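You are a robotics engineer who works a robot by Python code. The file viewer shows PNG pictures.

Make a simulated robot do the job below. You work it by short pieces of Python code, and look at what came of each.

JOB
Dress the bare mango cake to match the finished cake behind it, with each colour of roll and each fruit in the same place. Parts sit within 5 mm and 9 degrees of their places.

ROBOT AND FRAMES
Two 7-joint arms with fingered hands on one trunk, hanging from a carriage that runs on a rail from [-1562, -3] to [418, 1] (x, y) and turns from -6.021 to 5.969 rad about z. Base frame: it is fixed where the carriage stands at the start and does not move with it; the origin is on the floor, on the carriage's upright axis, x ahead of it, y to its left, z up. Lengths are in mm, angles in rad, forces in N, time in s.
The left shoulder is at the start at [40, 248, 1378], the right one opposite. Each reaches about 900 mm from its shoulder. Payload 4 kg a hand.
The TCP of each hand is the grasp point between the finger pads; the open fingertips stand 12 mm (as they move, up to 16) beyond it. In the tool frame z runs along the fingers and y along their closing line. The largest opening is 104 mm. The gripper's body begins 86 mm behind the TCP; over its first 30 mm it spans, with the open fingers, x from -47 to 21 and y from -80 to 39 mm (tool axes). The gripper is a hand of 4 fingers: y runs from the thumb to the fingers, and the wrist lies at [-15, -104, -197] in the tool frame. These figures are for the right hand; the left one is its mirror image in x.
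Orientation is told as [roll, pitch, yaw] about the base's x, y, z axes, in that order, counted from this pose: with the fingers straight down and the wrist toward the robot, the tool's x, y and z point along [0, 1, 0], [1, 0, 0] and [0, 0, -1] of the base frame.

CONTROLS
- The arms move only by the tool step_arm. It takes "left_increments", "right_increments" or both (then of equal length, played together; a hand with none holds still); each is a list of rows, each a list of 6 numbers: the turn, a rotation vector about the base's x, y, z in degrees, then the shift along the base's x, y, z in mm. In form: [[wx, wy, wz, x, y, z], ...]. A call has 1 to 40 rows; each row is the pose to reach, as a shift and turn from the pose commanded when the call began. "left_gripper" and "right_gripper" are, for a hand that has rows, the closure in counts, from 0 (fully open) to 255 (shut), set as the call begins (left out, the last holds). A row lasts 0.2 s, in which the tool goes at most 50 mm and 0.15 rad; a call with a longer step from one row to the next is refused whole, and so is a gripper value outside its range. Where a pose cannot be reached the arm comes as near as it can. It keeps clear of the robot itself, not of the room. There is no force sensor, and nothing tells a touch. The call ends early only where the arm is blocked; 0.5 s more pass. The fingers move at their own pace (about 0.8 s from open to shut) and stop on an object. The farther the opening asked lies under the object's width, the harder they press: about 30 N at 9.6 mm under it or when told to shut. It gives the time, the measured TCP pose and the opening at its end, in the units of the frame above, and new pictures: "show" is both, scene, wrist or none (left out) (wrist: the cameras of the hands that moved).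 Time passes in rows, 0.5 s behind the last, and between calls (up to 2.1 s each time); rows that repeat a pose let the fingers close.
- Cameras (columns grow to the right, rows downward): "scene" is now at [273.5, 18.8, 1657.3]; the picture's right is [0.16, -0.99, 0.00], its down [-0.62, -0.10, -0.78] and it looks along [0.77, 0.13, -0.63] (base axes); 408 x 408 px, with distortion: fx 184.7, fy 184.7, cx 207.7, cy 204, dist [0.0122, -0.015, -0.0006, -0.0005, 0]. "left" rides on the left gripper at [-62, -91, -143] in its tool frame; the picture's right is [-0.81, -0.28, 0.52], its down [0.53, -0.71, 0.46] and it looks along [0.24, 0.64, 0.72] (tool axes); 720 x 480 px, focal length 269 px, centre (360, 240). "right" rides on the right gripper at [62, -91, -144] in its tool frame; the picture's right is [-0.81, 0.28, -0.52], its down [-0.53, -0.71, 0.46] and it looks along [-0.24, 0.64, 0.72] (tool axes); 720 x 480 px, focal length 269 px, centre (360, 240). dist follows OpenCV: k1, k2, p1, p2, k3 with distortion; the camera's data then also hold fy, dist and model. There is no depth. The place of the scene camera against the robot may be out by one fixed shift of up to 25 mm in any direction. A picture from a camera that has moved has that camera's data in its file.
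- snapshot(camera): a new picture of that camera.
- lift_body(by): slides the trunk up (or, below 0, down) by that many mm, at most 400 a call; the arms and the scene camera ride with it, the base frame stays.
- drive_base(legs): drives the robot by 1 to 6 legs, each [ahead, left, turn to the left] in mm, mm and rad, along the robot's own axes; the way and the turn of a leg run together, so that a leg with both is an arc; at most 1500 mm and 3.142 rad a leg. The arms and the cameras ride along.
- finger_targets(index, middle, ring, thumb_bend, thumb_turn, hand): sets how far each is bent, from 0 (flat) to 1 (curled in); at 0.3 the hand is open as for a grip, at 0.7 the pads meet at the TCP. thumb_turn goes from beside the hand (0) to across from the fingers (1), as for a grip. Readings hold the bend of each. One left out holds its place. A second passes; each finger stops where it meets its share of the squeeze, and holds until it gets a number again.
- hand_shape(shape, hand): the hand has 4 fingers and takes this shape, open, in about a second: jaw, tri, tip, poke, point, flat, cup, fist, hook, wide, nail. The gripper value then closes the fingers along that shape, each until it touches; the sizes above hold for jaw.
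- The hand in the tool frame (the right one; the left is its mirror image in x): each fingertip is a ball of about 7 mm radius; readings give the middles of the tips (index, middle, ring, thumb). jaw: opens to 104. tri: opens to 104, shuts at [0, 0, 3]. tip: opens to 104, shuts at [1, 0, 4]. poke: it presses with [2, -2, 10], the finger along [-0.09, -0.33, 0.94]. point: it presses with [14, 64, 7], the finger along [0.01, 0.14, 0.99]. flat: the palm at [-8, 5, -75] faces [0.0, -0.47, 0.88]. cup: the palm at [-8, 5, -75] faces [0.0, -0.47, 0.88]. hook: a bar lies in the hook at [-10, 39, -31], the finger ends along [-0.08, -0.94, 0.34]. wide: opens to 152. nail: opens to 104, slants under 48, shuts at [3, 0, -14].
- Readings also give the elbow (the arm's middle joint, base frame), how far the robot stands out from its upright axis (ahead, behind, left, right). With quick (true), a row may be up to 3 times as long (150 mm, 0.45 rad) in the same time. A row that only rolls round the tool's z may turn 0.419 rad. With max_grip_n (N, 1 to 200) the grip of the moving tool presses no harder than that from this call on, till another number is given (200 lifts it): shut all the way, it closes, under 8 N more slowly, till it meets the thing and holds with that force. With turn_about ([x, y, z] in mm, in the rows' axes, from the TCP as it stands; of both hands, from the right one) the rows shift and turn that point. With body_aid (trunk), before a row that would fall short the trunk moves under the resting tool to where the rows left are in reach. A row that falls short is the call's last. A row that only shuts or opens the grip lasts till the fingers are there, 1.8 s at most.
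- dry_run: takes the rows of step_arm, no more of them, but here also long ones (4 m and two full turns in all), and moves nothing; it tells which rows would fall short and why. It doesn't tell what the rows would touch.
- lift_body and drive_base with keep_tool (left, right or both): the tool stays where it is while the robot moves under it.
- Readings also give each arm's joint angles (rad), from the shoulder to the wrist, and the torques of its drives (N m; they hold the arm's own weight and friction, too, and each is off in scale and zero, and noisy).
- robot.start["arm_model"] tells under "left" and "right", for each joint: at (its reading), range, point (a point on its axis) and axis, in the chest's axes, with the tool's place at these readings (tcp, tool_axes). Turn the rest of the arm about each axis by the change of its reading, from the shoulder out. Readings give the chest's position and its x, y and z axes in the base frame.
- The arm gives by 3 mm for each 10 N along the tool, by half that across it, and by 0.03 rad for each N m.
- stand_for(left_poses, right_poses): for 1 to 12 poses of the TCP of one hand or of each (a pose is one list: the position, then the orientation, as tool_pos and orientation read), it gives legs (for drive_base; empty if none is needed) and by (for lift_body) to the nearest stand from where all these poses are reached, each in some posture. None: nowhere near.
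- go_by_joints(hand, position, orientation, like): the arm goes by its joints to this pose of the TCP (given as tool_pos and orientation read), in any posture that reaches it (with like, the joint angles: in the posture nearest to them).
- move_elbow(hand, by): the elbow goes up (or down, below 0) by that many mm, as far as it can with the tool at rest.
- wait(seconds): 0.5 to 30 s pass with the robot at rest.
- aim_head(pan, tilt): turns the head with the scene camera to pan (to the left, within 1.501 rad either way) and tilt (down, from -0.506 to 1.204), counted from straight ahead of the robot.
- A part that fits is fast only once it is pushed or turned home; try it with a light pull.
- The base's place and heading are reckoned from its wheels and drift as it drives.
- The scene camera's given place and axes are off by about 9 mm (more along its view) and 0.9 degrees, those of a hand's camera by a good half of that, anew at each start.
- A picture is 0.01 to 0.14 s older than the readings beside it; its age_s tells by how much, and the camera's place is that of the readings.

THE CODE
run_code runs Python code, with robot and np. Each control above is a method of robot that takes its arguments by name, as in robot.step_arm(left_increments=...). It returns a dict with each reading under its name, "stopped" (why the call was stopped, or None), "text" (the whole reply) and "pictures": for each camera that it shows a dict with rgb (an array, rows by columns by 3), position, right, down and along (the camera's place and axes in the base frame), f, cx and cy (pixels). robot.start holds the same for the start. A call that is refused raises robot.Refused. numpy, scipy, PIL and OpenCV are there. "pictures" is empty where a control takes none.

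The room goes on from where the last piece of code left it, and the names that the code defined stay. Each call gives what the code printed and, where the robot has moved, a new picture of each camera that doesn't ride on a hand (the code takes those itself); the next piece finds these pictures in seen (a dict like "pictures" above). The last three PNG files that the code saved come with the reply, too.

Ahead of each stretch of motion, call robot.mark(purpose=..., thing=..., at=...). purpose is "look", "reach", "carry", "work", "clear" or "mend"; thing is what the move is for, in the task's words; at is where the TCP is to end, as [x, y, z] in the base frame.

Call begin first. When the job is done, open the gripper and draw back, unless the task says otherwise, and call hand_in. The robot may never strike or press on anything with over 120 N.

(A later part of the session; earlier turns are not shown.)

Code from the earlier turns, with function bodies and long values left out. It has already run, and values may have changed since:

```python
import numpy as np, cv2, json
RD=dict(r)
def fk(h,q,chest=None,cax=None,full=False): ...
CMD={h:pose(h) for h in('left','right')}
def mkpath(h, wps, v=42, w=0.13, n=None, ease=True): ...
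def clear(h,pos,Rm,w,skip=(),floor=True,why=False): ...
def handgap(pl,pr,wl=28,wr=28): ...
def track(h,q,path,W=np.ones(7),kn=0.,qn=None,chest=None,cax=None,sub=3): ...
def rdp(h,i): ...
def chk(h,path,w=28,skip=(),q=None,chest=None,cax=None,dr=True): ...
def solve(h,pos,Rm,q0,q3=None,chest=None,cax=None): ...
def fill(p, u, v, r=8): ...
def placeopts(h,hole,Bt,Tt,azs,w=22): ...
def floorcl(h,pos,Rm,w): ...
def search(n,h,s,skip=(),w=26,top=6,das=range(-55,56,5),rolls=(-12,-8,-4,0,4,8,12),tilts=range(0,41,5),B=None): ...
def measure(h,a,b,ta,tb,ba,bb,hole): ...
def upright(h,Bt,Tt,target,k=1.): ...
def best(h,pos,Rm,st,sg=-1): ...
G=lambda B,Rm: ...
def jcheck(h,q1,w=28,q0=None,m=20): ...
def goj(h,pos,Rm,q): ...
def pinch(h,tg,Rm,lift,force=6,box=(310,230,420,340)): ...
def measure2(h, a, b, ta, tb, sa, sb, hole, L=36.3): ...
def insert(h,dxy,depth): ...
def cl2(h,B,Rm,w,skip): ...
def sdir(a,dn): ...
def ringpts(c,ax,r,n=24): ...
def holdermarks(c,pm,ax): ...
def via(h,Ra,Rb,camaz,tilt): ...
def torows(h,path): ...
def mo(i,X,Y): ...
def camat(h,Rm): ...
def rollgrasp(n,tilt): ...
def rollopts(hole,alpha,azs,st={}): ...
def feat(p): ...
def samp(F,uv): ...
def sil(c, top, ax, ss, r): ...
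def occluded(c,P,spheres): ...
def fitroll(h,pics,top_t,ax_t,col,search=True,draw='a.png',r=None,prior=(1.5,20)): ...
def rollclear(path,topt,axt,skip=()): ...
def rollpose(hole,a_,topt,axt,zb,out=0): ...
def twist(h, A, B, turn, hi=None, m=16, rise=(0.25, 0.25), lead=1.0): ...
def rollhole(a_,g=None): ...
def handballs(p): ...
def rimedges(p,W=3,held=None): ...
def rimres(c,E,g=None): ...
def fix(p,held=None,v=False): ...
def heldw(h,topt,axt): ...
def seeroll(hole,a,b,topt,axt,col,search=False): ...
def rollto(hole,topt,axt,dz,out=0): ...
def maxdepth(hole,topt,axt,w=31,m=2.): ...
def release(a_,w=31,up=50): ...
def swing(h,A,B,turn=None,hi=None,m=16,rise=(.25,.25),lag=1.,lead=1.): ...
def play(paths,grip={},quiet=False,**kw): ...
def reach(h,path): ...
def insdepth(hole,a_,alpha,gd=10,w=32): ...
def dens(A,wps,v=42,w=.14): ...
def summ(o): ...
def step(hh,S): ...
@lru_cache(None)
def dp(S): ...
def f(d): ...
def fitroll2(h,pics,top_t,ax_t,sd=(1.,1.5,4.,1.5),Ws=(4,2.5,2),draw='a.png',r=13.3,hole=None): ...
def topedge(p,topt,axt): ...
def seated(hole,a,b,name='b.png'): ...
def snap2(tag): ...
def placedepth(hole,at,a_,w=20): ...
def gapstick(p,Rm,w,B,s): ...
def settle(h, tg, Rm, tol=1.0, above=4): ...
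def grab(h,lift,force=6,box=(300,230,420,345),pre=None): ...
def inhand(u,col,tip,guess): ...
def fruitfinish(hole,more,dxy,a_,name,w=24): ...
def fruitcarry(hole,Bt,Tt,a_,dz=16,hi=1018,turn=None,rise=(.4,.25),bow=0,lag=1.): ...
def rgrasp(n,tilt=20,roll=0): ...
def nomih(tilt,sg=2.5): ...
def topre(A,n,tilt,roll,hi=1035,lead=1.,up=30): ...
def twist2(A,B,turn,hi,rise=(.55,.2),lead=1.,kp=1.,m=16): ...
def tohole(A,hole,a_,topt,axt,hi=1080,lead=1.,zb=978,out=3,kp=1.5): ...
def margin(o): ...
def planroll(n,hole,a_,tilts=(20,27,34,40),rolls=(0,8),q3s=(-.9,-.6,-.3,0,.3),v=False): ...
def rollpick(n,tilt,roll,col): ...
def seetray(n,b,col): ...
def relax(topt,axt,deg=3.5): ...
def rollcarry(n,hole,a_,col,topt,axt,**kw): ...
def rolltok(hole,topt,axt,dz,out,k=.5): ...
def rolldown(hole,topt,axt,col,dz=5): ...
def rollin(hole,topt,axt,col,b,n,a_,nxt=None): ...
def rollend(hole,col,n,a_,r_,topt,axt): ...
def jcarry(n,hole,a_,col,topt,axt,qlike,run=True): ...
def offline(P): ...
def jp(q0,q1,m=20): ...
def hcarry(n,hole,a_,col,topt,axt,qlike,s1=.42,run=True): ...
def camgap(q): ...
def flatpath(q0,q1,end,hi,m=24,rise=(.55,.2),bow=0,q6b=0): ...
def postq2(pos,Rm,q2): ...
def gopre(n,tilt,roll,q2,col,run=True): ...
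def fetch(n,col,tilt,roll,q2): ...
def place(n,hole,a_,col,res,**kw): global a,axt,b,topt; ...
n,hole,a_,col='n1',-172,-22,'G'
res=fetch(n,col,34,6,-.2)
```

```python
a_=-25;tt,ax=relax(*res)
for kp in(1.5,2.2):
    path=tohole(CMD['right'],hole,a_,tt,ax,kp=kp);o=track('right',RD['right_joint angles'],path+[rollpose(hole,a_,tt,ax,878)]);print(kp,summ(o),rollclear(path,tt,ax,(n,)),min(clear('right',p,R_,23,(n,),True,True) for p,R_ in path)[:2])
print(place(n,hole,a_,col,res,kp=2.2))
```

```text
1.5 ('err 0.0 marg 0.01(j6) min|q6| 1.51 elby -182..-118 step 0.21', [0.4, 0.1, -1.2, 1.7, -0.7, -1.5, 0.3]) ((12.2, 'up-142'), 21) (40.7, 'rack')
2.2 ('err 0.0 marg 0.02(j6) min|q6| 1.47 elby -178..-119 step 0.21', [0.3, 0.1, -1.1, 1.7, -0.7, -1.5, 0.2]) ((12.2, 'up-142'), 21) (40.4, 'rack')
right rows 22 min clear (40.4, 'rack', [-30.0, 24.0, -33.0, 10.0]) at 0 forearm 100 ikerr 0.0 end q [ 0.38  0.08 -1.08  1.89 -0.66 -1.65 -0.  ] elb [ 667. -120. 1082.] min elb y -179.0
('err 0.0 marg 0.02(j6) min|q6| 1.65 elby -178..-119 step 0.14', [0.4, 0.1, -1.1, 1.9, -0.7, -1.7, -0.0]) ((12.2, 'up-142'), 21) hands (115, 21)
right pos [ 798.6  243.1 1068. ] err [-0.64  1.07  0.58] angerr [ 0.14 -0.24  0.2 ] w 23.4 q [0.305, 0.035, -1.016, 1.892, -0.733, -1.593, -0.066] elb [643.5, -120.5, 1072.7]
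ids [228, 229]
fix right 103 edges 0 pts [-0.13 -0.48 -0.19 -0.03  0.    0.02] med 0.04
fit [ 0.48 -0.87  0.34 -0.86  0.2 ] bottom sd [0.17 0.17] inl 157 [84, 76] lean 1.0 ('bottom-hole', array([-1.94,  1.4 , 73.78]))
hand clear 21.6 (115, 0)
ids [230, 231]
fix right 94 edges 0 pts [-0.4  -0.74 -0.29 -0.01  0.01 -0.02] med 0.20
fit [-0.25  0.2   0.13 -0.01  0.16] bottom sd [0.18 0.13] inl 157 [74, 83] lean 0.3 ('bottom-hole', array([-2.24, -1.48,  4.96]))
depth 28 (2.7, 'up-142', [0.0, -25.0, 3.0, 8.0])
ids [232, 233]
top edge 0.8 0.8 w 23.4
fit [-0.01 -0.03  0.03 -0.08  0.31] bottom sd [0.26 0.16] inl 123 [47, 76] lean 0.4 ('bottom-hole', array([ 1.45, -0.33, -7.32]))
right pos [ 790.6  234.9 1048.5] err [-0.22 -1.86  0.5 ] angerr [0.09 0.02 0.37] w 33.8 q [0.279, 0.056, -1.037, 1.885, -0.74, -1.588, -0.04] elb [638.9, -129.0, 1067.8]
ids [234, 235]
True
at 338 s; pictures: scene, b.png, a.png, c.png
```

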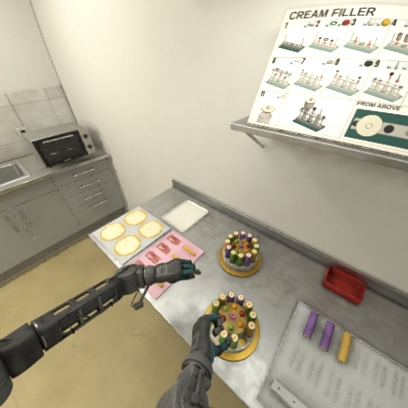

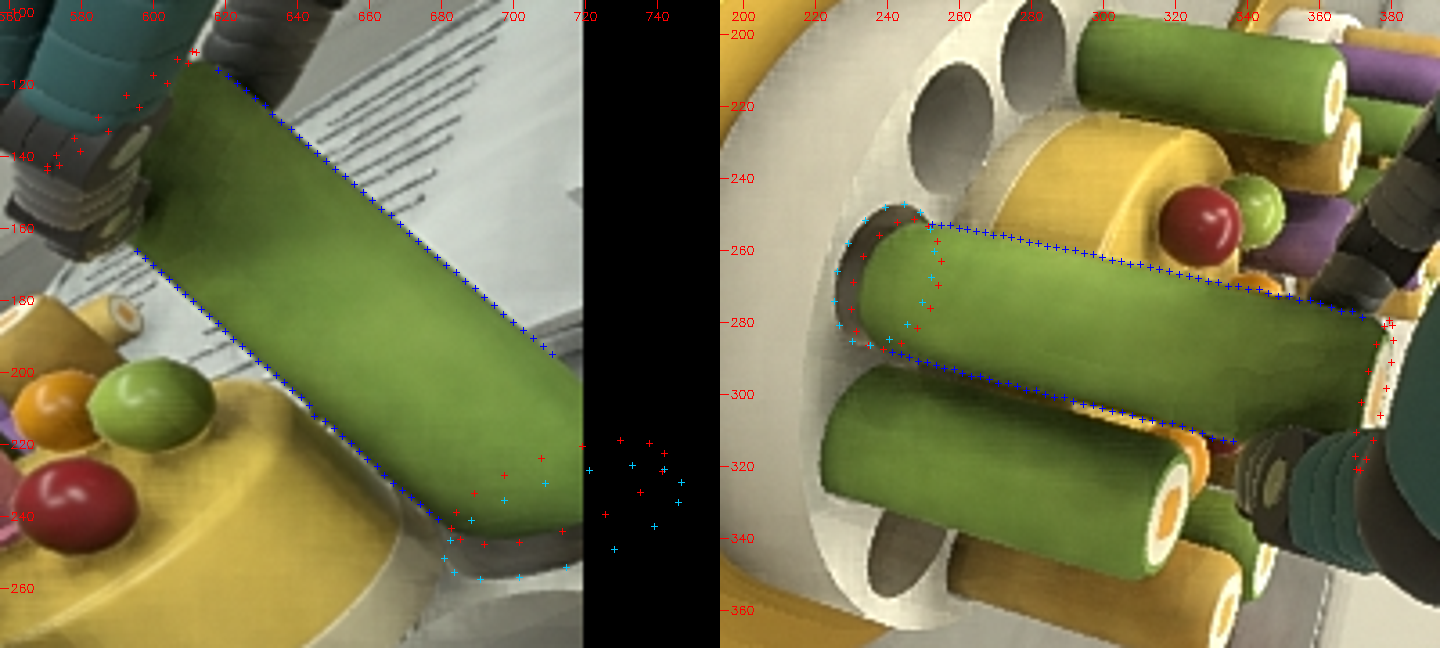

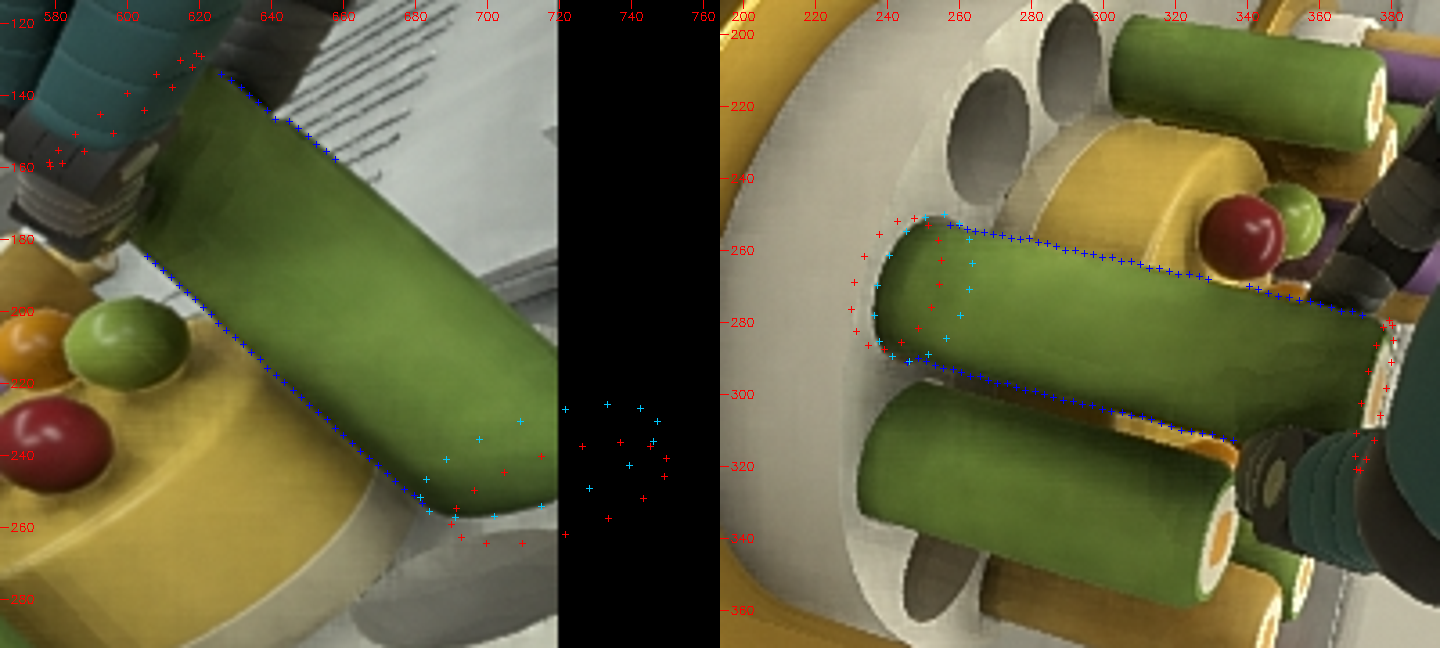

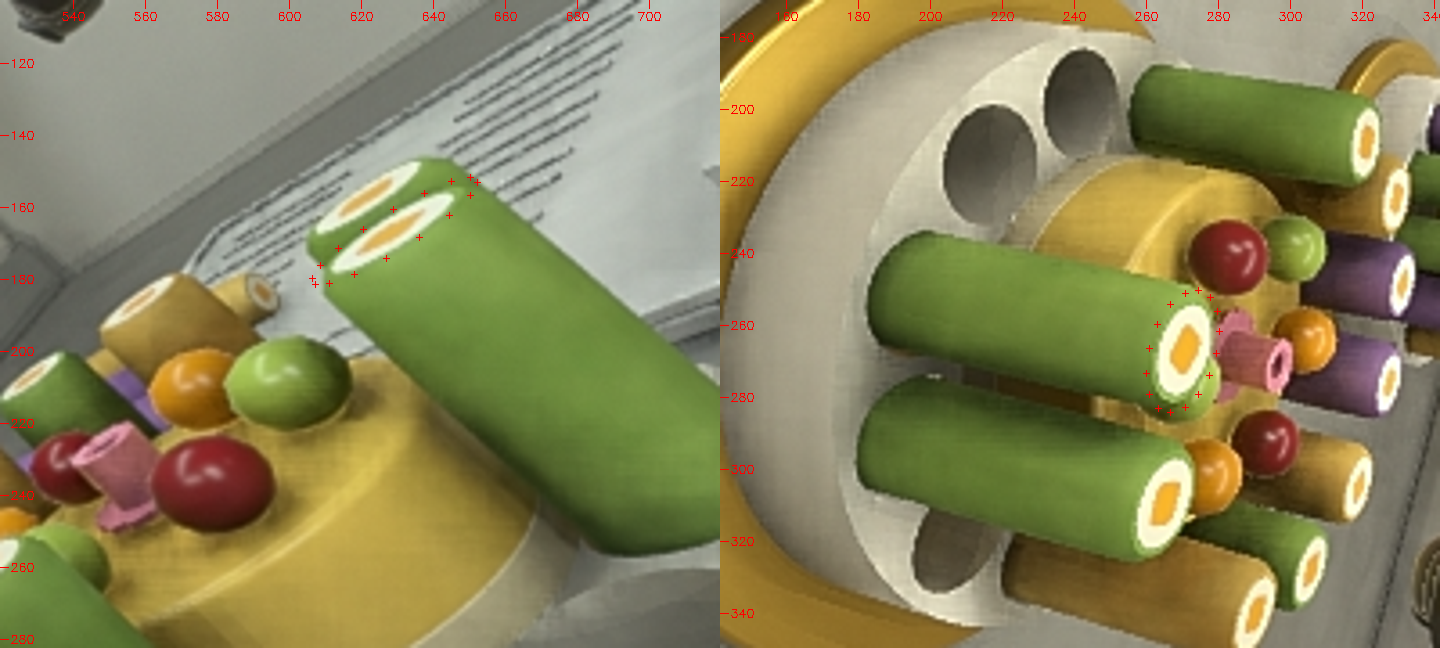

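```python
n,hole,a_,col='f3',128,10,'Y';tt,ax=nomih(34)
for x in(0,10,20): print(x,insdepth(hole,x,54,w=35),handgap([CMD['left']],[rollpose(hole,x,tt,ax,z) for z in(980,950,920,880)],20,35))
tg,Rg=rgrasp(n,34,5);q1=postq2(tg+[0,0,45],Rg,0);A=(tg+[0,0,40],Rg);p2=tohole(A,hole,a_,tt,ax);o=track('right',q1,[A,(tg,Rg),A]+p2+[rollpose(hole,a_,tt,ax,878)]);print(summ(o),handgap([CMD['left']],p2),rollclear(p2,tt,ax,(n,)))
res=fetch(n,col,34,5,0);print(res)
```

```text
0 27 (65, 0)
10 25 (70, 0)
20 24 (76, 0)
('err 0.0 marg 0.40(j4) min|q6| 0.94 elby -270..-162 step 0.21', [0.5, 0.3, -1.2, 1.7, -0.3, -0.9, -0.0]) (72, 24) ((12.2, 'up98'), 24)
grasp clear (3.4, 'tray', [0.0, 25.0, 4.0, 7.0])
up 45 clear 20 off 56 [ 0.03  0.    0.02  1.74 -0.77 -1.6   2.23] ('err 0.0 marg 0.40(j2) min|q6| 1.51 elby -172..-172 step 0.06', [0.0, 0.0, 0.0, 1.6, -0.8, -1.5, 2.3])
right pos [1011.5  -86.   928.8] err [-0.13 -0.13 -0.53] angerr [0.04 0.02 0.16] w 33.8 q [0.024, 0.082, -0.045, 1.744, -0.691, -1.648, 2.288] elb [598.1, -194.0, 1058.0]
t 341.5
ids [236]
fit [-0.68  0.36  0.01  0.17  0.27] bottom sd [0.   0.31] inl 76 [76] lean 90.0 
tray shift [0.   0.62 0.41] [1. 0. 0.]
ids [237]
err [ 0.85 -0.07 -2.55] 33.8
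ids [238]
tcp-target [-0.93  0.1   0.6 ] w 21.8
lifted width 21.9
ids [239]
fit [-0.51  0.04  0.41  0.13  0.19] bottom sd [0.16 0.79] inl 81 [82] lean 84.4 
[-7.71 -0.49 -2.24] [0.77 0.   0.64] sag 5.6 top edge 2.000000000000009
(array([-7.71, -0.49, -2.24]), array([0.77, 0.  , 0.64]))
at 346 s; pictures: scene, b.png, a.png
```

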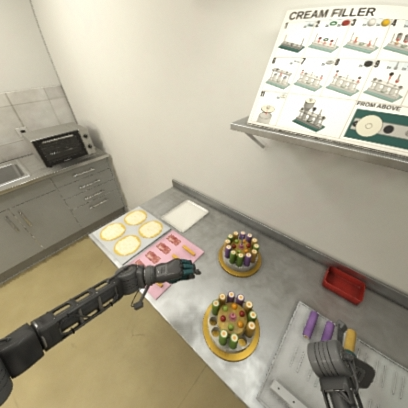

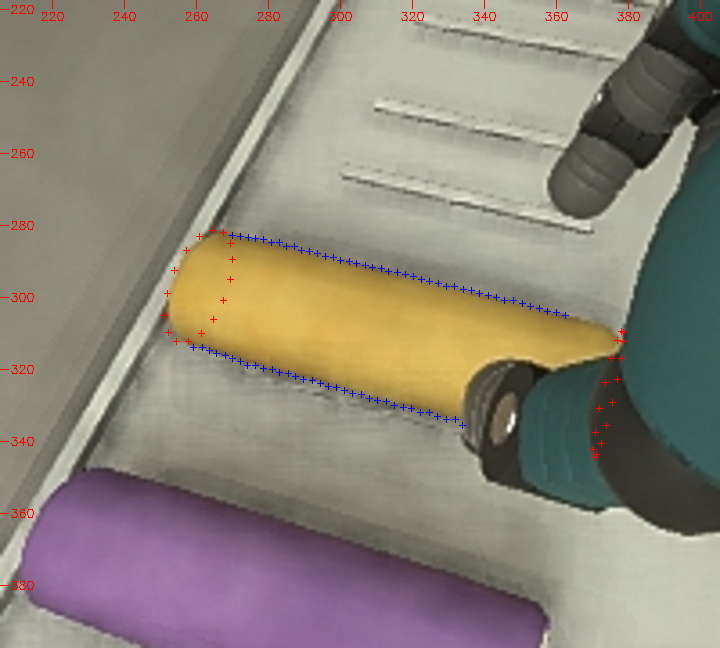

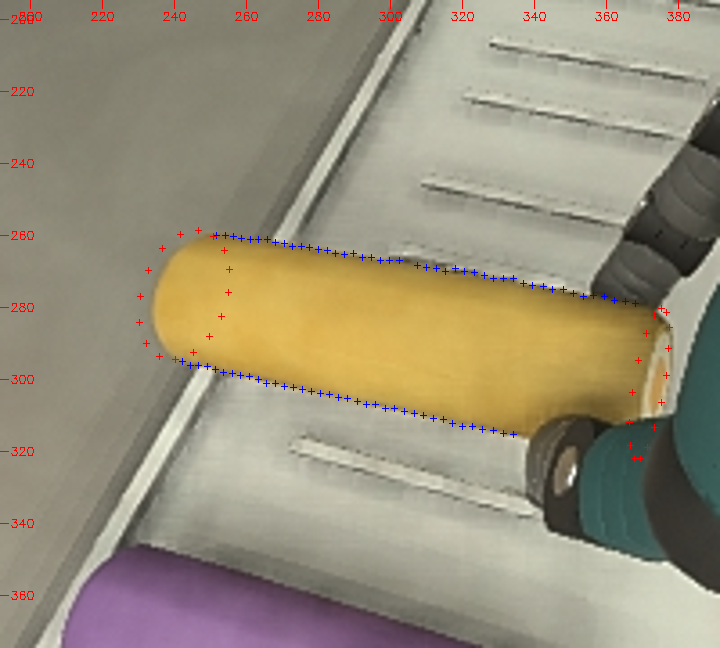

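```python
a_=6;print(place(n,hole,a_,col,res))
```

```text
right rows 25 min clear (40.5, 'f2', [0.0, -21.0, 8.0, 4.0]) at 0 forearm 131 ikerr 0.0 end q [ 0.77  0.36 -1.31  1.92 -0.13 -1.24  0.02] elb [ 788. -149. 1158.] min elb y -288.0
('err 0.0 marg 0.28(j6) min|q6| 1.24 elby -287..-148 step 0.13', [0.8, 0.4, -1.3, 1.9, -0.1, -1.2, 0.0]) ((12.0, 'up98'), 23) hands (70, 24)
right pos [ 820.7  306.2 1068.5] err [-1.61  0.49 -0.92] angerr [-0.05 -0.07 -0.26] w 20.2 q [0.764, 0.354, -1.311, 1.918, -0.138, -1.241, 0.016] elb [783.7, -146.6, 1157.0]
ids [240, 241]
fix right 57 edges 0 pts [-0.08 -0.4  -0.12 -0.01  0.   -0.  ] med 0.04
fit [ 0.13 -0.2  -0.75 -1.45  0.18] bottom sd [0.17 0.16] inl 156 [74, 82] lean 1.7 ('bottom-hole', array([-0.71,  5.1 , 72.8 ]))
hand clear 28.0 (72, 0)
ids [242, 243]
fix right 45 edges 0 pts [ 0.2  -0.    0.05  0.02  0.   -0.02] med 0.23
fit [ 0.26 -0.69 -0.06 -0.08  0.29] bottom sd [0.17 0.14] inl 139 [56, 83] lean 0.3 ('bottom-hole', array([-0.09,  1.59,  5.8 ]))
depth 27.0 (2.2, 'ph120', [0.0, -28.0, 8.0, 4.0])
ids [244, 245]
top edge 0.8 0.8 w 20.2
fit [-0.3   0.29  0.07 -0.12  0.3 ] bottom sd [0.18 0.17] inl 124 [48, 78] lean 0.5 ('bottom-hole', array([-0.66,  0.05, -7.11]))
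right pos [ 811.6  289.9 1047.8] err [-0.37  0.86 -0.2 ] angerr [ 0.16 -0.14  0.36] w 31.7 q [0.73, 0.389, -1.333, 1.948, -0.154, -1.237, 0.026] elb [783.5, -163.1, 1154.1]
ids [246, 247]
True
at 357 s; pictures: scene, b.png, a.png, c.png
```

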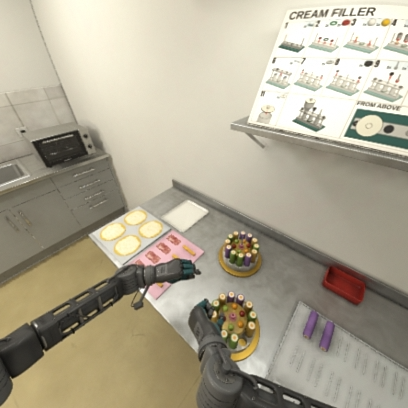

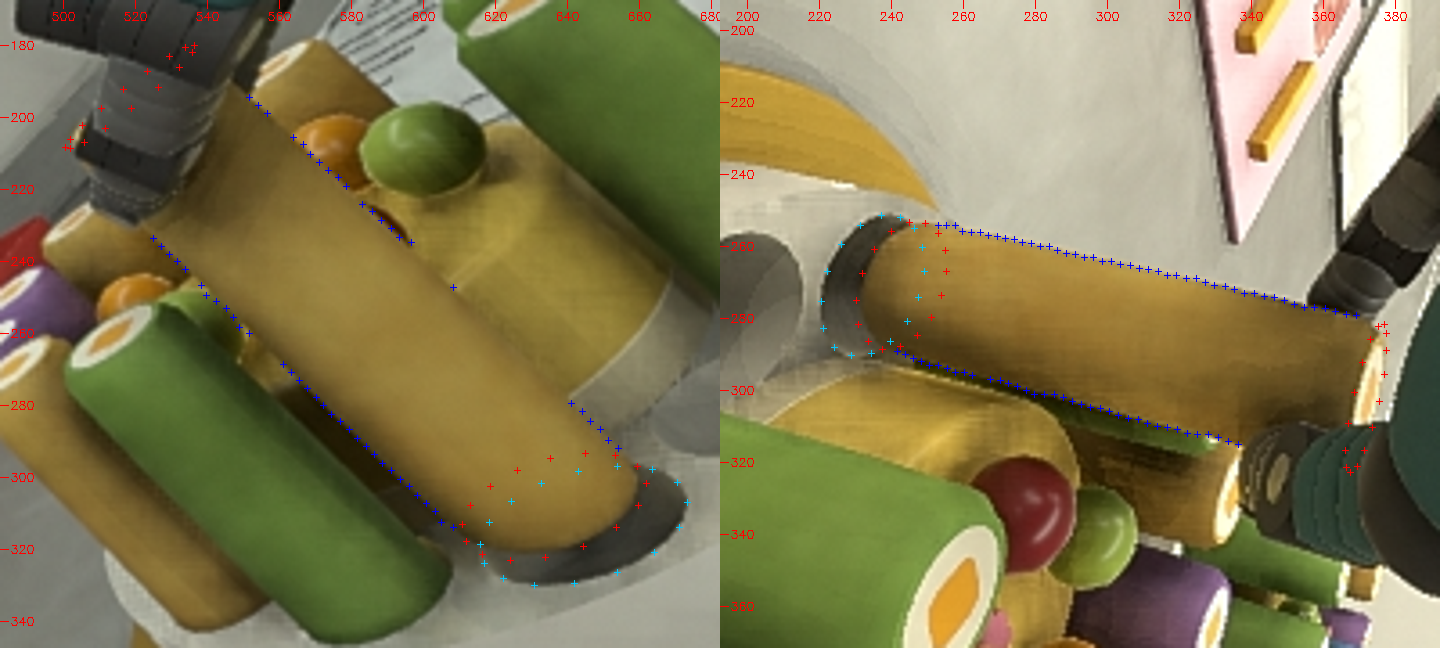

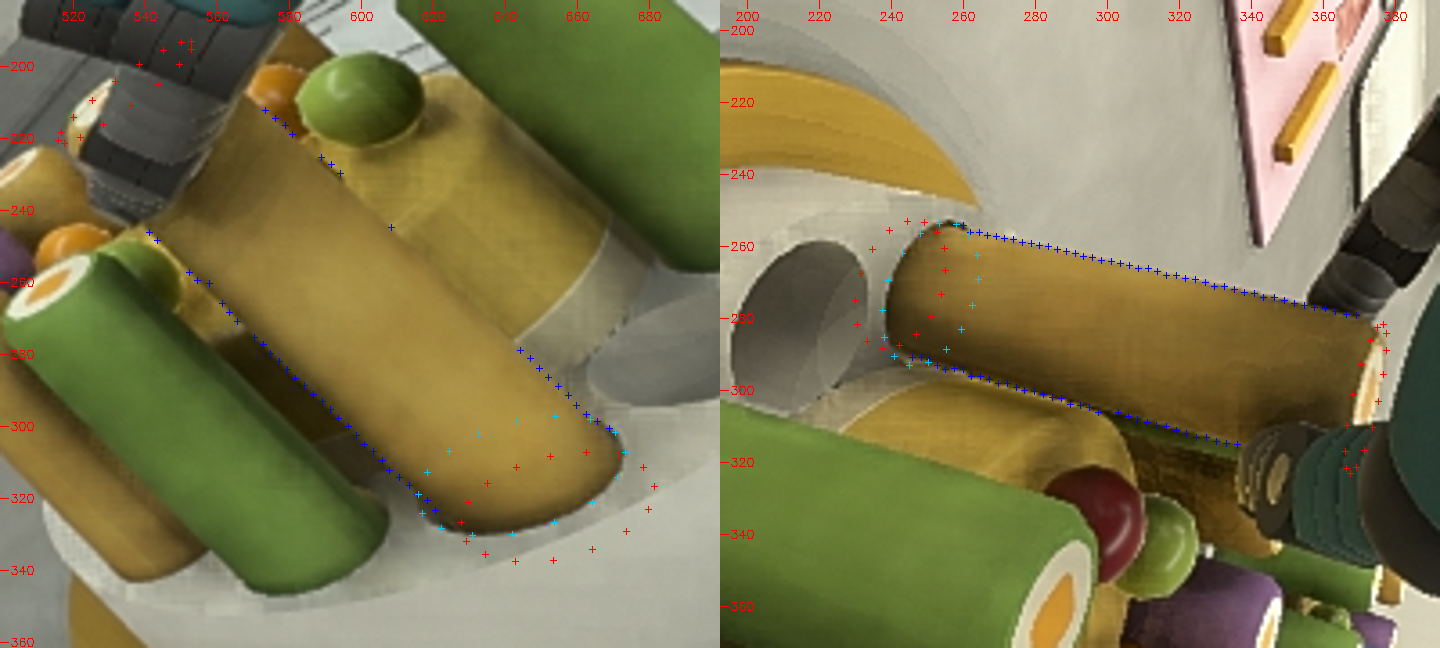

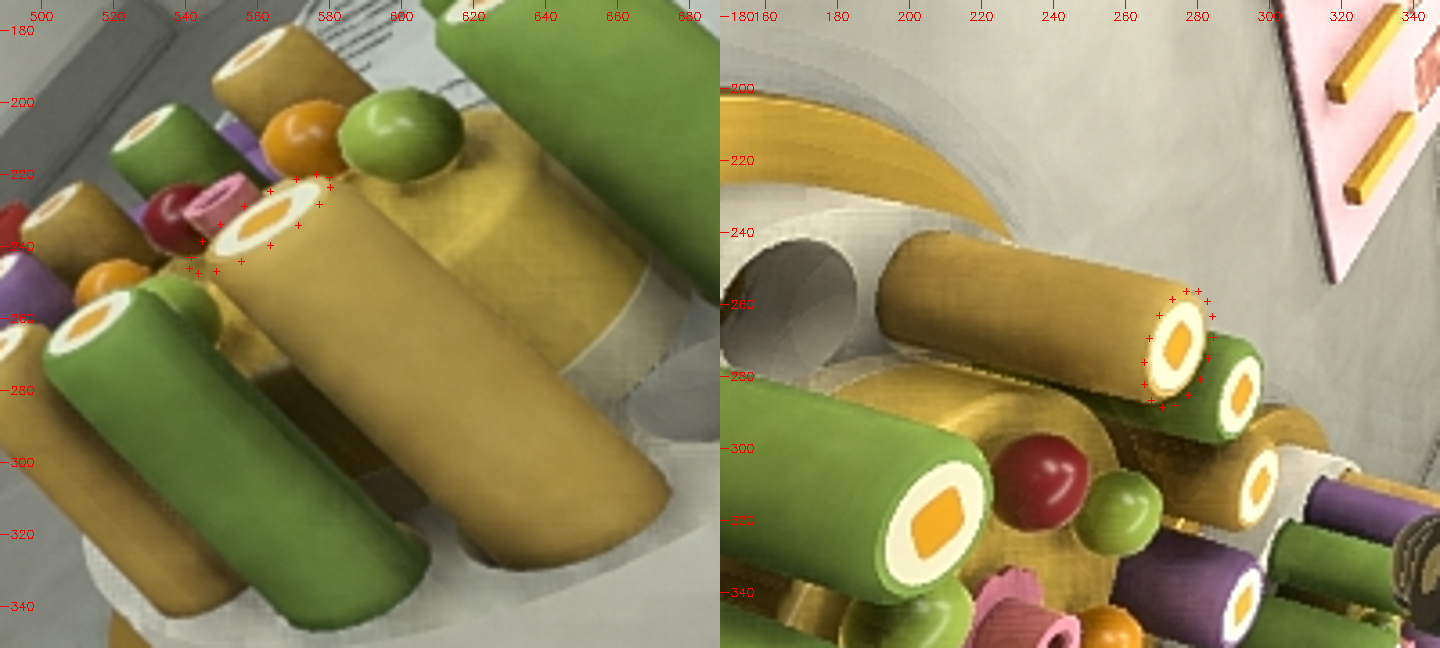

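```python
n,hole,a_,col='f2',-112,-10,'P';print([(x,insdepth(hole,x,52,w=35)) for x in(-25,-20,-15,-10,-5,0)])
res=fetch(n,col,36,5,-.08);print(res)
```

```text
[(-25, 26), (-20, 27), (-15, 29), (-10, 31), (-5, 27), (0, 23)]
grasp clear (3.4, 'tray', [0.0, 25.0, 4.0, 7.0])
up 45 clear 29 off 119 [ 0.1  -0.08 -0.05  1.64 -0.87 -1.6   2.31] ('err 0.0 marg 0.32(j2) min|q6| 1.52 elby -137..-136 step 0.06', [0.1, -0.1, -0.0, 1.5, -0.9, -1.5, 2.4])
right pos [1012.2  -30.7  930.1] err [ 0.67 -0.74  0.84] angerr [ 0.04  0.13 -0.  ] w 31.7 q [0.124, 0.108, -0.209, 1.635, -0.677, -1.719, 2.44] elb [626.5, -177.8, 1062.6]
t 360.8
ids [248]
fit [-0.35  0.19  0.    0.1   0.14] bottom sd [0.   0.31] inl 75 [75] lean 90.0 
tray shift [0.   0.32 0.22] [1. 0. 0.]
ids [249]
err [ 1.39 -1.36 -0.15] 31.7
ids [250]
tcp-target [ 1.53 -0.88  0.14] w 20.8
lifted width 20.9
ids [251]
fit [0.01 1.   0.36 0.46 0.16] bottom sd [0.15 0.78] inl 82 [82] lean 84.3 
[-8.63  0.09 -4.96] [ 0.75 -0.01  0.66] sag 5.7 top edge 1.000000000000007
(array([-8.63,  0.09, -4.96]), array([ 0.75, -0.01,  0.66]))
at 364 s; pictures: scene, b.png, a.png
```

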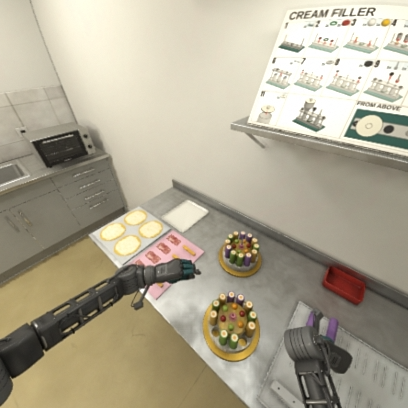

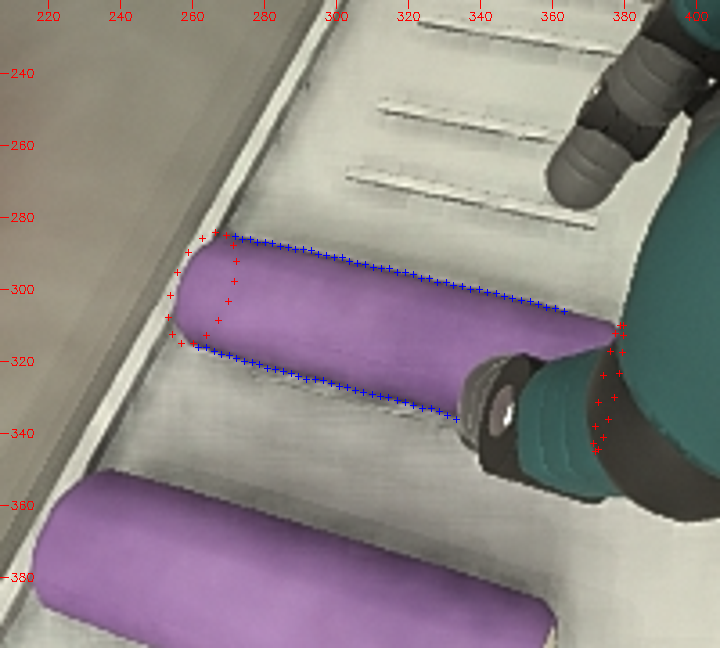

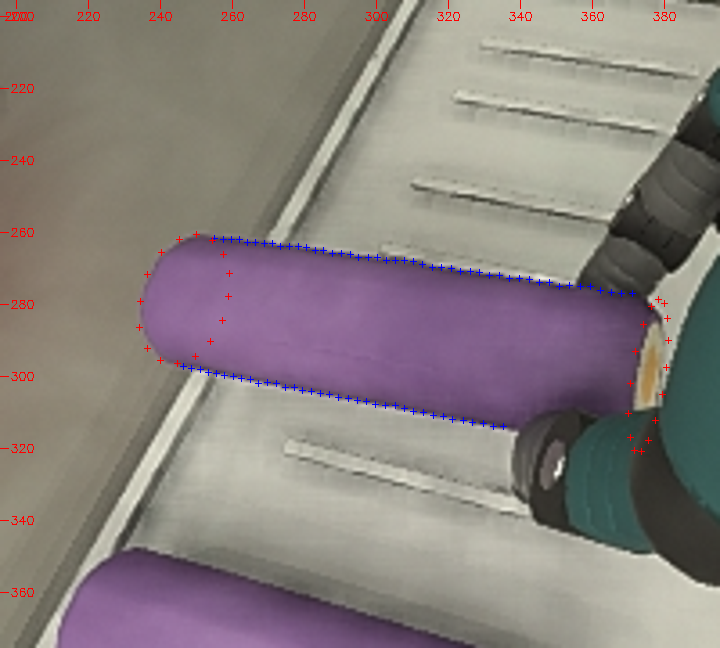

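```python
a_=-12;print(place(n,hole,a_,col,res,kp=1.8))
```

```text
right rows 23 min clear (40.3, 'f1', [0.0, -21.0, 8.0, 4.0]) at 0 forearm 104 ikerr 0.0 end q [ 0.52  0.5  -1.15  2.15 -0.3  -1.49  0.08] elb [ 755. -220. 1127.] min elb y -256.0
('err 0.0 marg 0.23(j6) min|q6| 1.48 elby -255..-183 step 0.13', [0.5, 0.5, -1.1, 2.1, -0.3, -1.5, 0.1]) ((11.5, 'up-82'), 21) hands (163, 22)
right pos [ 840.1  186.3 1066.7] err [-1.01 -1.46 -0.43] angerr [-0.08 -0.05  0.39] w 20.8 q [0.464, 0.48, -1.094, 2.157, -0.325, -1.47, 0.021] elb [741.8, -222.6, 1115.6]
ids [252, 253]
fix right 45 edges 0 pts [-0.1   0.   -0.23 -0.01  0.    0.01] med 0.05
fit [ 0.77 -0.76  0.52  0.07  0.09] bottom sd [0.16 0.15] inl 165 [84, 82] lean 0.5 ('bottom-hole', array([-1.19, -3.84, 73.37]))
hand clear 24.4 (162, 0)
ids [254, 255]
fix right 35 edges 0 pts [ 0.48 -0.43  0.54  0.   -0.01 -0.01] med 0.21
fit [-0.34  0.39 -0.05  0.3   0.09] bottom sd [0.44 0.17] inl 106 [33, 78] lean 0.1 ('bottom-hole', array([-0.62, -0.53,  4.55]))
depth 28.0 (2.3, 'ph240', [0.0, 24.0, 4.0, 7.0])
ids [256, 257]
top edge -0.2 0.2 w 20.9
fit [-0.05 -0.45 -0.14  1.03  0.19] bottom sd [0.7  0.27] inl 99 [19, 80] lean 1.1 ('bottom-hole', array([ 0.01, -1.89, -6.43]))
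right pos [ 830.4  181.8 1046.1] err [ 0.28  0.74 -1.9 ] angerr [0.14 0.23 0.44] w 33.1 q [0.421, 0.492, -1.126, 2.15, -0.389, -1.442, 0.063] elb [732.8, -231.8, 1110.1]
ids [258, 259]
True
at 375 s; pictures: scene, b.png, a.png, c.png
```

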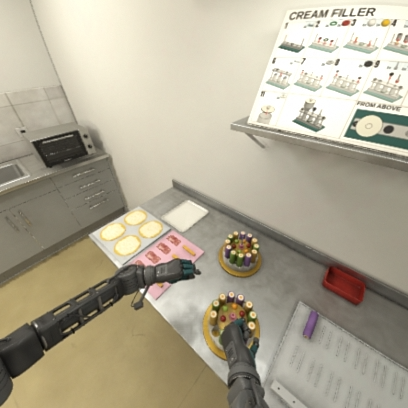

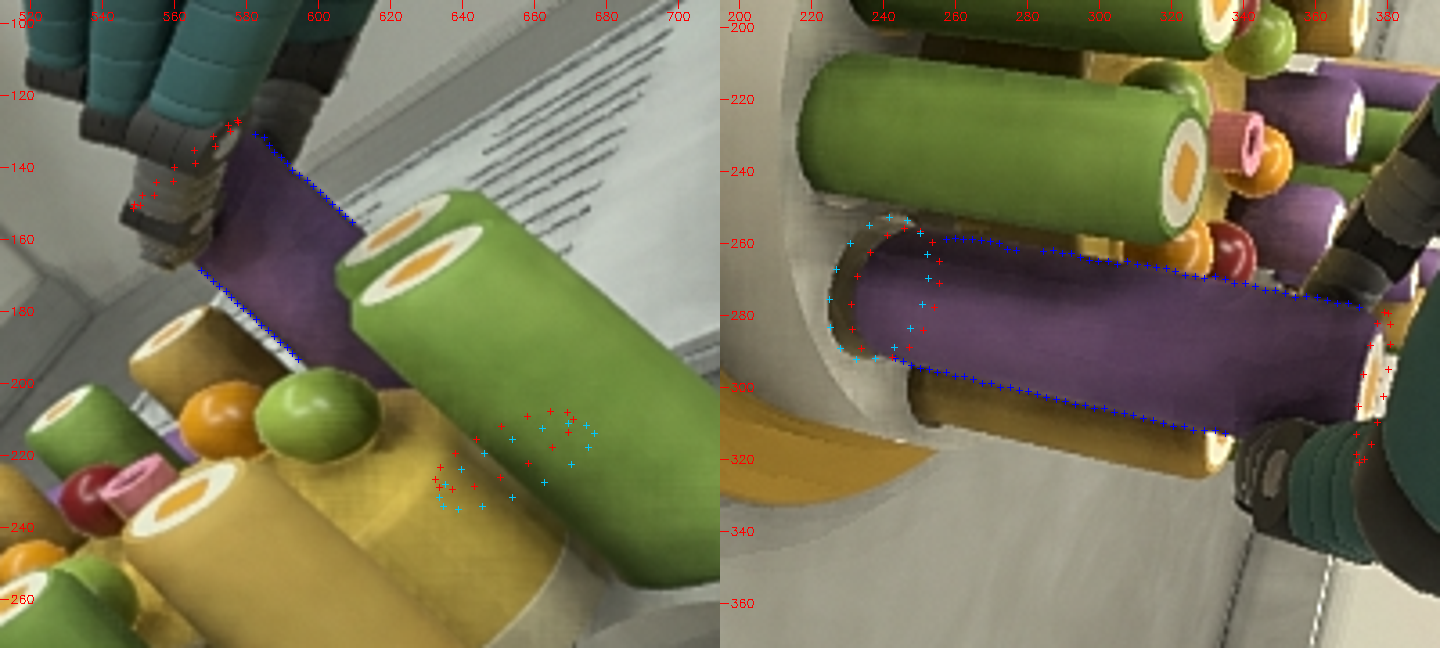

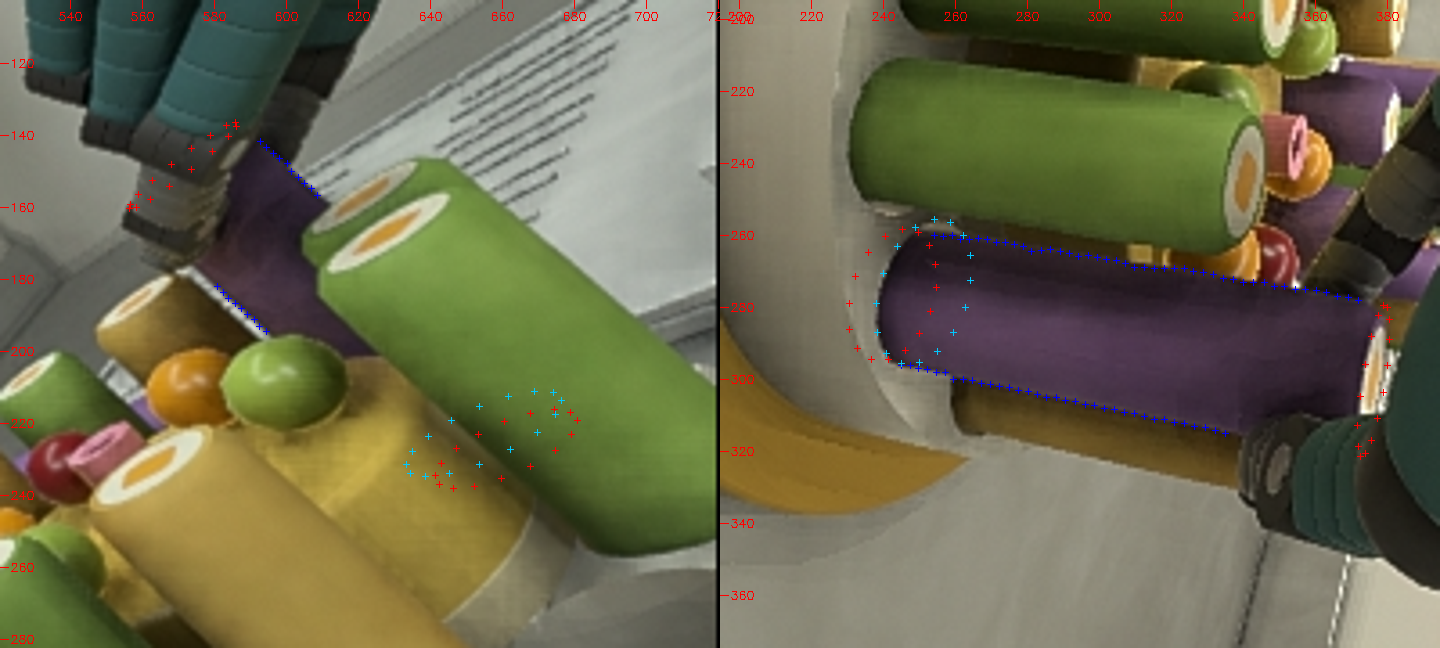

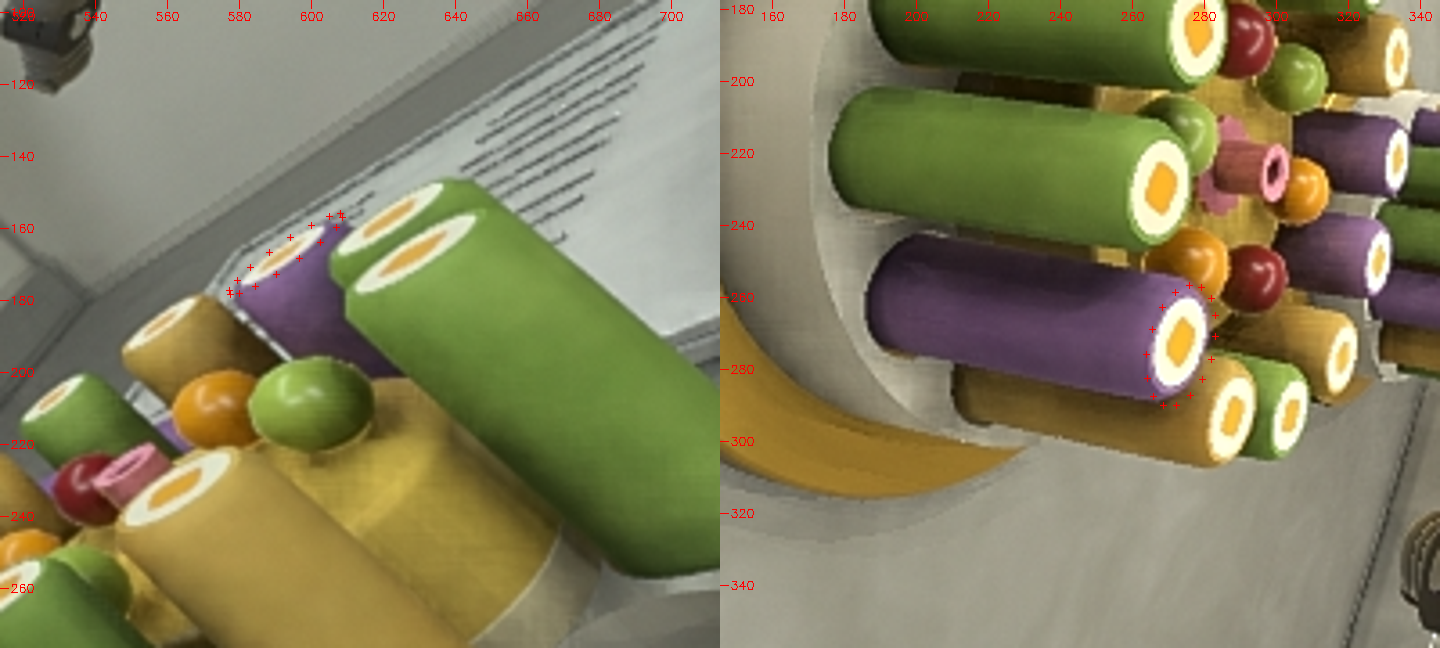

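```python
n,hole,col='f1',158,'P';tilt,roll=38,5
tg,Rg=rgrasp(n,tilt,roll);tt,ax=nomih(tilt);print(clear('right',tg,Rg,35,(n,),True,True),[(x,insdepth(hole,x,50,w=35)) for x in(25,30,35,40,45,50,55,60,70)])
q0=postq2(tg+[0,0,40],Rg,0);print(q0);keepC=CMD['right'];CMD['right']=(tg+[0,0,40],Rg)
for a2 in(40,50,60):
    hv=rollpose(hole,a2,tt,ax,982,3);end=rollpose(hole,a2,tt,ax,878)
    for q3,qb in((-.9,0),(-.7,0),(-.7,-.2),(-.5,0)):
        q1=solve('right',*hv,[.55,.5,q3,1.85,1.2,-.6,-1.5],q3=q3)
        path=mkpath('right',flatpath(q0,q1,hv,1085,q6b=qb,rise=(.45,.15))[0],w=.14);o=track('right',q0,path);o3=track('right',o[-1][0],dens(hv,[end],v=25))
        print(a2,q3,qb,len(path),summ(o),rollclear(path,tt,ax,(n,)),round(min(clear('right',p,R_,23,(n,)) for p,R_ in path)),'\n      down',summ(o3))
CMD['right']=keepC
```

```text
(3.4, 'tray', [0.0, 25.0, 4.0, 7.0]) [(25, 14), (30, 15), (35, 17), (40, 18), (45, 20), (50, 23), (55, 27), (60, 27), (70, 25)]
[ 0.21 -0.   -0.26  1.49 -0.78 -1.7   2.52]
40 -0.9 0 30 ('err 0.0 marg 0.29(j4) min|q6| 0.68 elby -287..-143 step 0.12', [0.9, 0.7, -1.3, 2.1, 0.5, -0.7, -0.5]) ((14.6, 'up128'), 29) 54 
      down ('err 0.0 marg 0.46(j4) min|q6| 0.48 elby -242..-240 step 0.05', [0.7, 0.6, -1.4, 1.9, 0.3, -0.5, -0.5])
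40 -0.7 0 31 ('err 0.0 marg 0.30(j4) min|q6| 0.69 elby -275..-143 step 0.12', [0.9, 0.7, -1.3, 2.1, 0.5, -0.7, -0.5]) ((14.6, 'up128'), 30) 54 
      down ('err 0.0 marg 0.46(j4) min|q6| 0.49 elby -243..-242 step 0.05', [0.7, 0.6, -1.3, 1.9, 0.4, -0.5, -0.5])
40 -0.7 -0.2 31 ('err 0.0 marg 0.31(j6) min|q6| 0.73 elby -243..-141 step 0.14', [0.8, 0.7, -1.2, 2.1, 0.5, -0.7, -0.6]) ((14.2, 'up-172'), 29) 55 
      down ('err 0.0 marg 0.46(j4) min|q6| 0.52 elby -246..-244 step 0.05', [0.6, 0.6, -1.3, 1.9, 0.4, -0.5, -0.7])
40 -0.5 0 31 ('err 0.0 marg 0.31(j6) min|q6| 0.71 elby -260..-142 step 0.13', [0.8, 0.7, -1.2, 2.1, 0.5, -0.7, -0.6]) ((14.5, 'up-172'), 29) 54 
      down ('err 0.0 marg 0.46(j4) min|q6| 0.50 elby -245..-243 step 0.05', [0.7, 0.6, -1.3, 1.9, 0.4, -0.5, -0.6])
50 -0.9 0 32 ('err 0.0 marg 0.29(j4) min|q6| 0.55 elby -296..-143 step 0.15', [0.9, 0.7, -1.3, 2.0, 0.9, -0.6, -0.9]) ((14.2, 'up-172'), 30) 53 
      down ('err 0.0 marg 0.51(j4) min|q6| 0.36 elby -249..-242 step 0.05', [0.8, 0.7, -1.4, 1.8, 0.8, -0.4, -1.0])
50 -0.7 0 32 ('err 0.0 marg 0.31(j4) min|q6| 0.58 elby -283..-143 step 0.15', [0.9, 0.7, -1.3, 2.0, 0.9, -0.6, -0.9]) ((14.1, 'up-172'), 30) 53 
      down ('err 0.0 marg 0.51(j4) min|q6| 0.38 elby -250..-244 step 0.05', [0.8, 0.7, -1.4, 1.8, 0.8, -0.4, -1.0])
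50 -0.7 -0.2 32 ('err 0.0 marg 0.31(j6) min|q6| 0.66 elby -251..-141 step 0.15', [0.7, 0.7, -1.1, 2.0, 0.9, -0.7, -1.0]) ((13.7, 'up-172'), 29) 54 
      down ('err 0.0 marg 0.51(j4) min|q6| 0.45 elby -252..-249 step 0.05', [0.6, 0.6, -1.2, 1.8, 0.9, -0.5, -1.2])
50 -0.5 0 32 ('err 0.0 marg 0.31(j6) min|q6| 0.62 elby -267..-142 step 0.15', [0.8, 0.7, -1.2, 2.0, 0.9, -0.6, -1.0]) ((14.0, 'up-172'), 30) 53 
      down ('err 0.0 marg 0.51(j4) min|q6| 0.41 elby -251..-247 step 0.05', [0.7, 0.7, -1.3, 1.8, 0.9, -0.4, -1.1])
60 -0.9 0 33 ('err 0.0 marg 0.31(j4) min|q6| 0.60 elby -297..-143 step 0.20', [0.9, 0.7, -1.2, 1.9, 1.3, -0.6, -1.4]) ((13.5, 'up-172'), 30) 52 
      down ('err 0.0 marg 0.58(j4) min|q6| 0.45 elby -251..-244 step 0.06', [0.7, 0.7, -1.3, 1.7, 1.4, -0.4, -1.7])
60 -0.7 0 33 ('err 0.0 marg 0.32(j6) min|q6| 0.63 elby -285..-142 step 0.20', [0.8, 0.7, -1.2, 1.9, 1.3, -0.6, -1.4]) ((13.4, 'up-172'), 30) 53 
      down ('err 0.0 marg 0.58(j4) min|q6| 0.48 elby -251..-245 step 0.06', [0.7, 0.7, -1.3, 1.7, 1.4, -0.5, -1.7])
60 -0.7 -0.2 34 ('err 0.0 marg 0.31(j6) min|q6| 0.75 elby -248..-141 step 0.18', [0.7, 0.7, -1.0, 1.9, 1.2, -0.8, -1.5]) ((12.7, 'up-172'), 31) 53 
      down ('err 0.0 marg 0.58(j4) min|q6| 0.60 elby -250..-247 step 0.06', [0.6, 0.6, -1.1, 1.7, 1.3, -0.6, -1.7])
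60 -0.5 0 33 ('err 0.0 marg 0.31(j6) min|q6| 0.68 elby -268..-142 step 0.19', [0.8, 0.7, -1.1, 1.9, 1.3, -0.7, -1.4]) ((13.2, 'up-172'), 30) 53 
      down ('err 0.0 marg 0.58(j4) min|q6| 0.52 elby -251..-246 step 0.06', [0.6, 0.6, -1.2, 1.7, 1.3, -0.5, -1.7])
at 375 s; pictures: none, as the robot has not moved
```

```python
a_=57;res=fetch(n,col,38,5,-.08);print(res)
if res:
    tt,ax=relax(*res);hv=rollpose(hole,a_,tt,ax,982,3);qn=np.array(RD['right_joint angles']);q1=solve('right',*hv,[.55,.5,-.7,1.85,1.2,-.6,-1.5],q3=-.7)
    path=mkpath('right',flatpath(qn,q1,hv,1092,q6b=-.12,rise=(.45,.15))[0],w=.14);o=chk('right',path,23,(n,),dr=False);rc=rollclear(path,tt,ax,(n,));print(summ(o),rc,handgap([CMD['left']],path))
    if reach('right',path) and rc[0][0]>10 and margin(o)>.1:
        robot.mark(purpose='carry',thing='purple roll',at=rollpose(hole,a_,tt,ax,880)[0].round(1).tolist())
        if play({'right':path}):
            a,b=snap2('over');fix(b,heldw('right',tt,ax))
            topt,axt=fitroll2('right',[a,b],tt,ax,col,sd=(.8,1.5,4,1.5),Ws=(8,5,3,2),hole=hole)
```

```text
grasp clear (3.4, 'tray', [0.0, 25.0, 4.0, 7.0])
up 45 clear 29 off 87 [ 0.19 -0.08 -0.17  1.5  -0.87 -1.65  2.45] ('err 0.0 marg 0.32(j2) min|q6| 1.57 elby -117..-116 step 0.07', [0.2, -0.1, -0.2, 1.4, -0.9, -1.6, 2.5])
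right pos [1010.9   25.5  930.2] err [-0.52 -0.45  1.02] angerr [ 0.1  -0.16 -0.14] w 32.9 q [0.204, -0.026, -0.227, 1.503, -0.81, -1.689, 2.491] elb [624.5, -133.1, 1062.7]
t 378.9
ids [260]
fit [ 0.37  0.28 -0.    0.18  0.15] bottom sd [0.   0.31] inl 73 [73] lean 90.0 
tray shift [ 0.   -0.42  0.24] [1. 0. 0.]
ids [261]
err [ 0.63  0.75 -0.7 ] 32.9
ids [262]
tcp-target [ 0.43  0.56 -0.76] w 21.2
lifted width 21.2
ids [263]
fit [-0.53 -0.06 -0.11  0.72  0.19] bottom sd [0.16 0.79] inl 82 [82] lean 83.8 
[-7.51 -0.41 -4.67] [ 0.72 -0.01  0.69] sag 6.2 top edge 2.000000000000009
(array([-7.51, -0.41, -4.67]), array([ 0.72, -0.01,  0.69]))
right rows 33 min clear (53.6, 'tray', [0.0, 18.0, 4.0, 7.0]) at 0 forearm 82 ikerr 0.0 end q [ 0.75  0.7  -1.12  1.97  1.15 -0.65 -1.3 ] elb [ 813. -253. 1192.] min elb y -263.0
('err 0.0 marg 0.33(j4) min|q6| 0.65 elby -262..-137 step 0.18', [0.8, 0.7, -1.1, 2.0, 1.1, -0.6, -1.3]) ((14.6, 'up128'), 32) (123, 31)
right pos [ 803.1  276.5 1073.5] err [0.24 0.89 1.26] angerr [ 0.2  -0.27  0.01] w 23.0 q [0.826, 0.723, -1.206, 1.969, 1.157, -0.593, -1.262] elb [820.6, -253.5, 1210.0]
ids [264, 265]
fix right 0 edges 0 pts [0. 0. 0. 0. 0. 0.] med 0.00
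fit [0.25 0.28 0.61 0.17 0.13] bottom sd [0.14 0.36] inl 167 [86, 83] lean 0.5 ('bottom-hole', array([-2.21,  1.83, 79.16]))
at 390 s; pictures: scene, b.png, a.png
```

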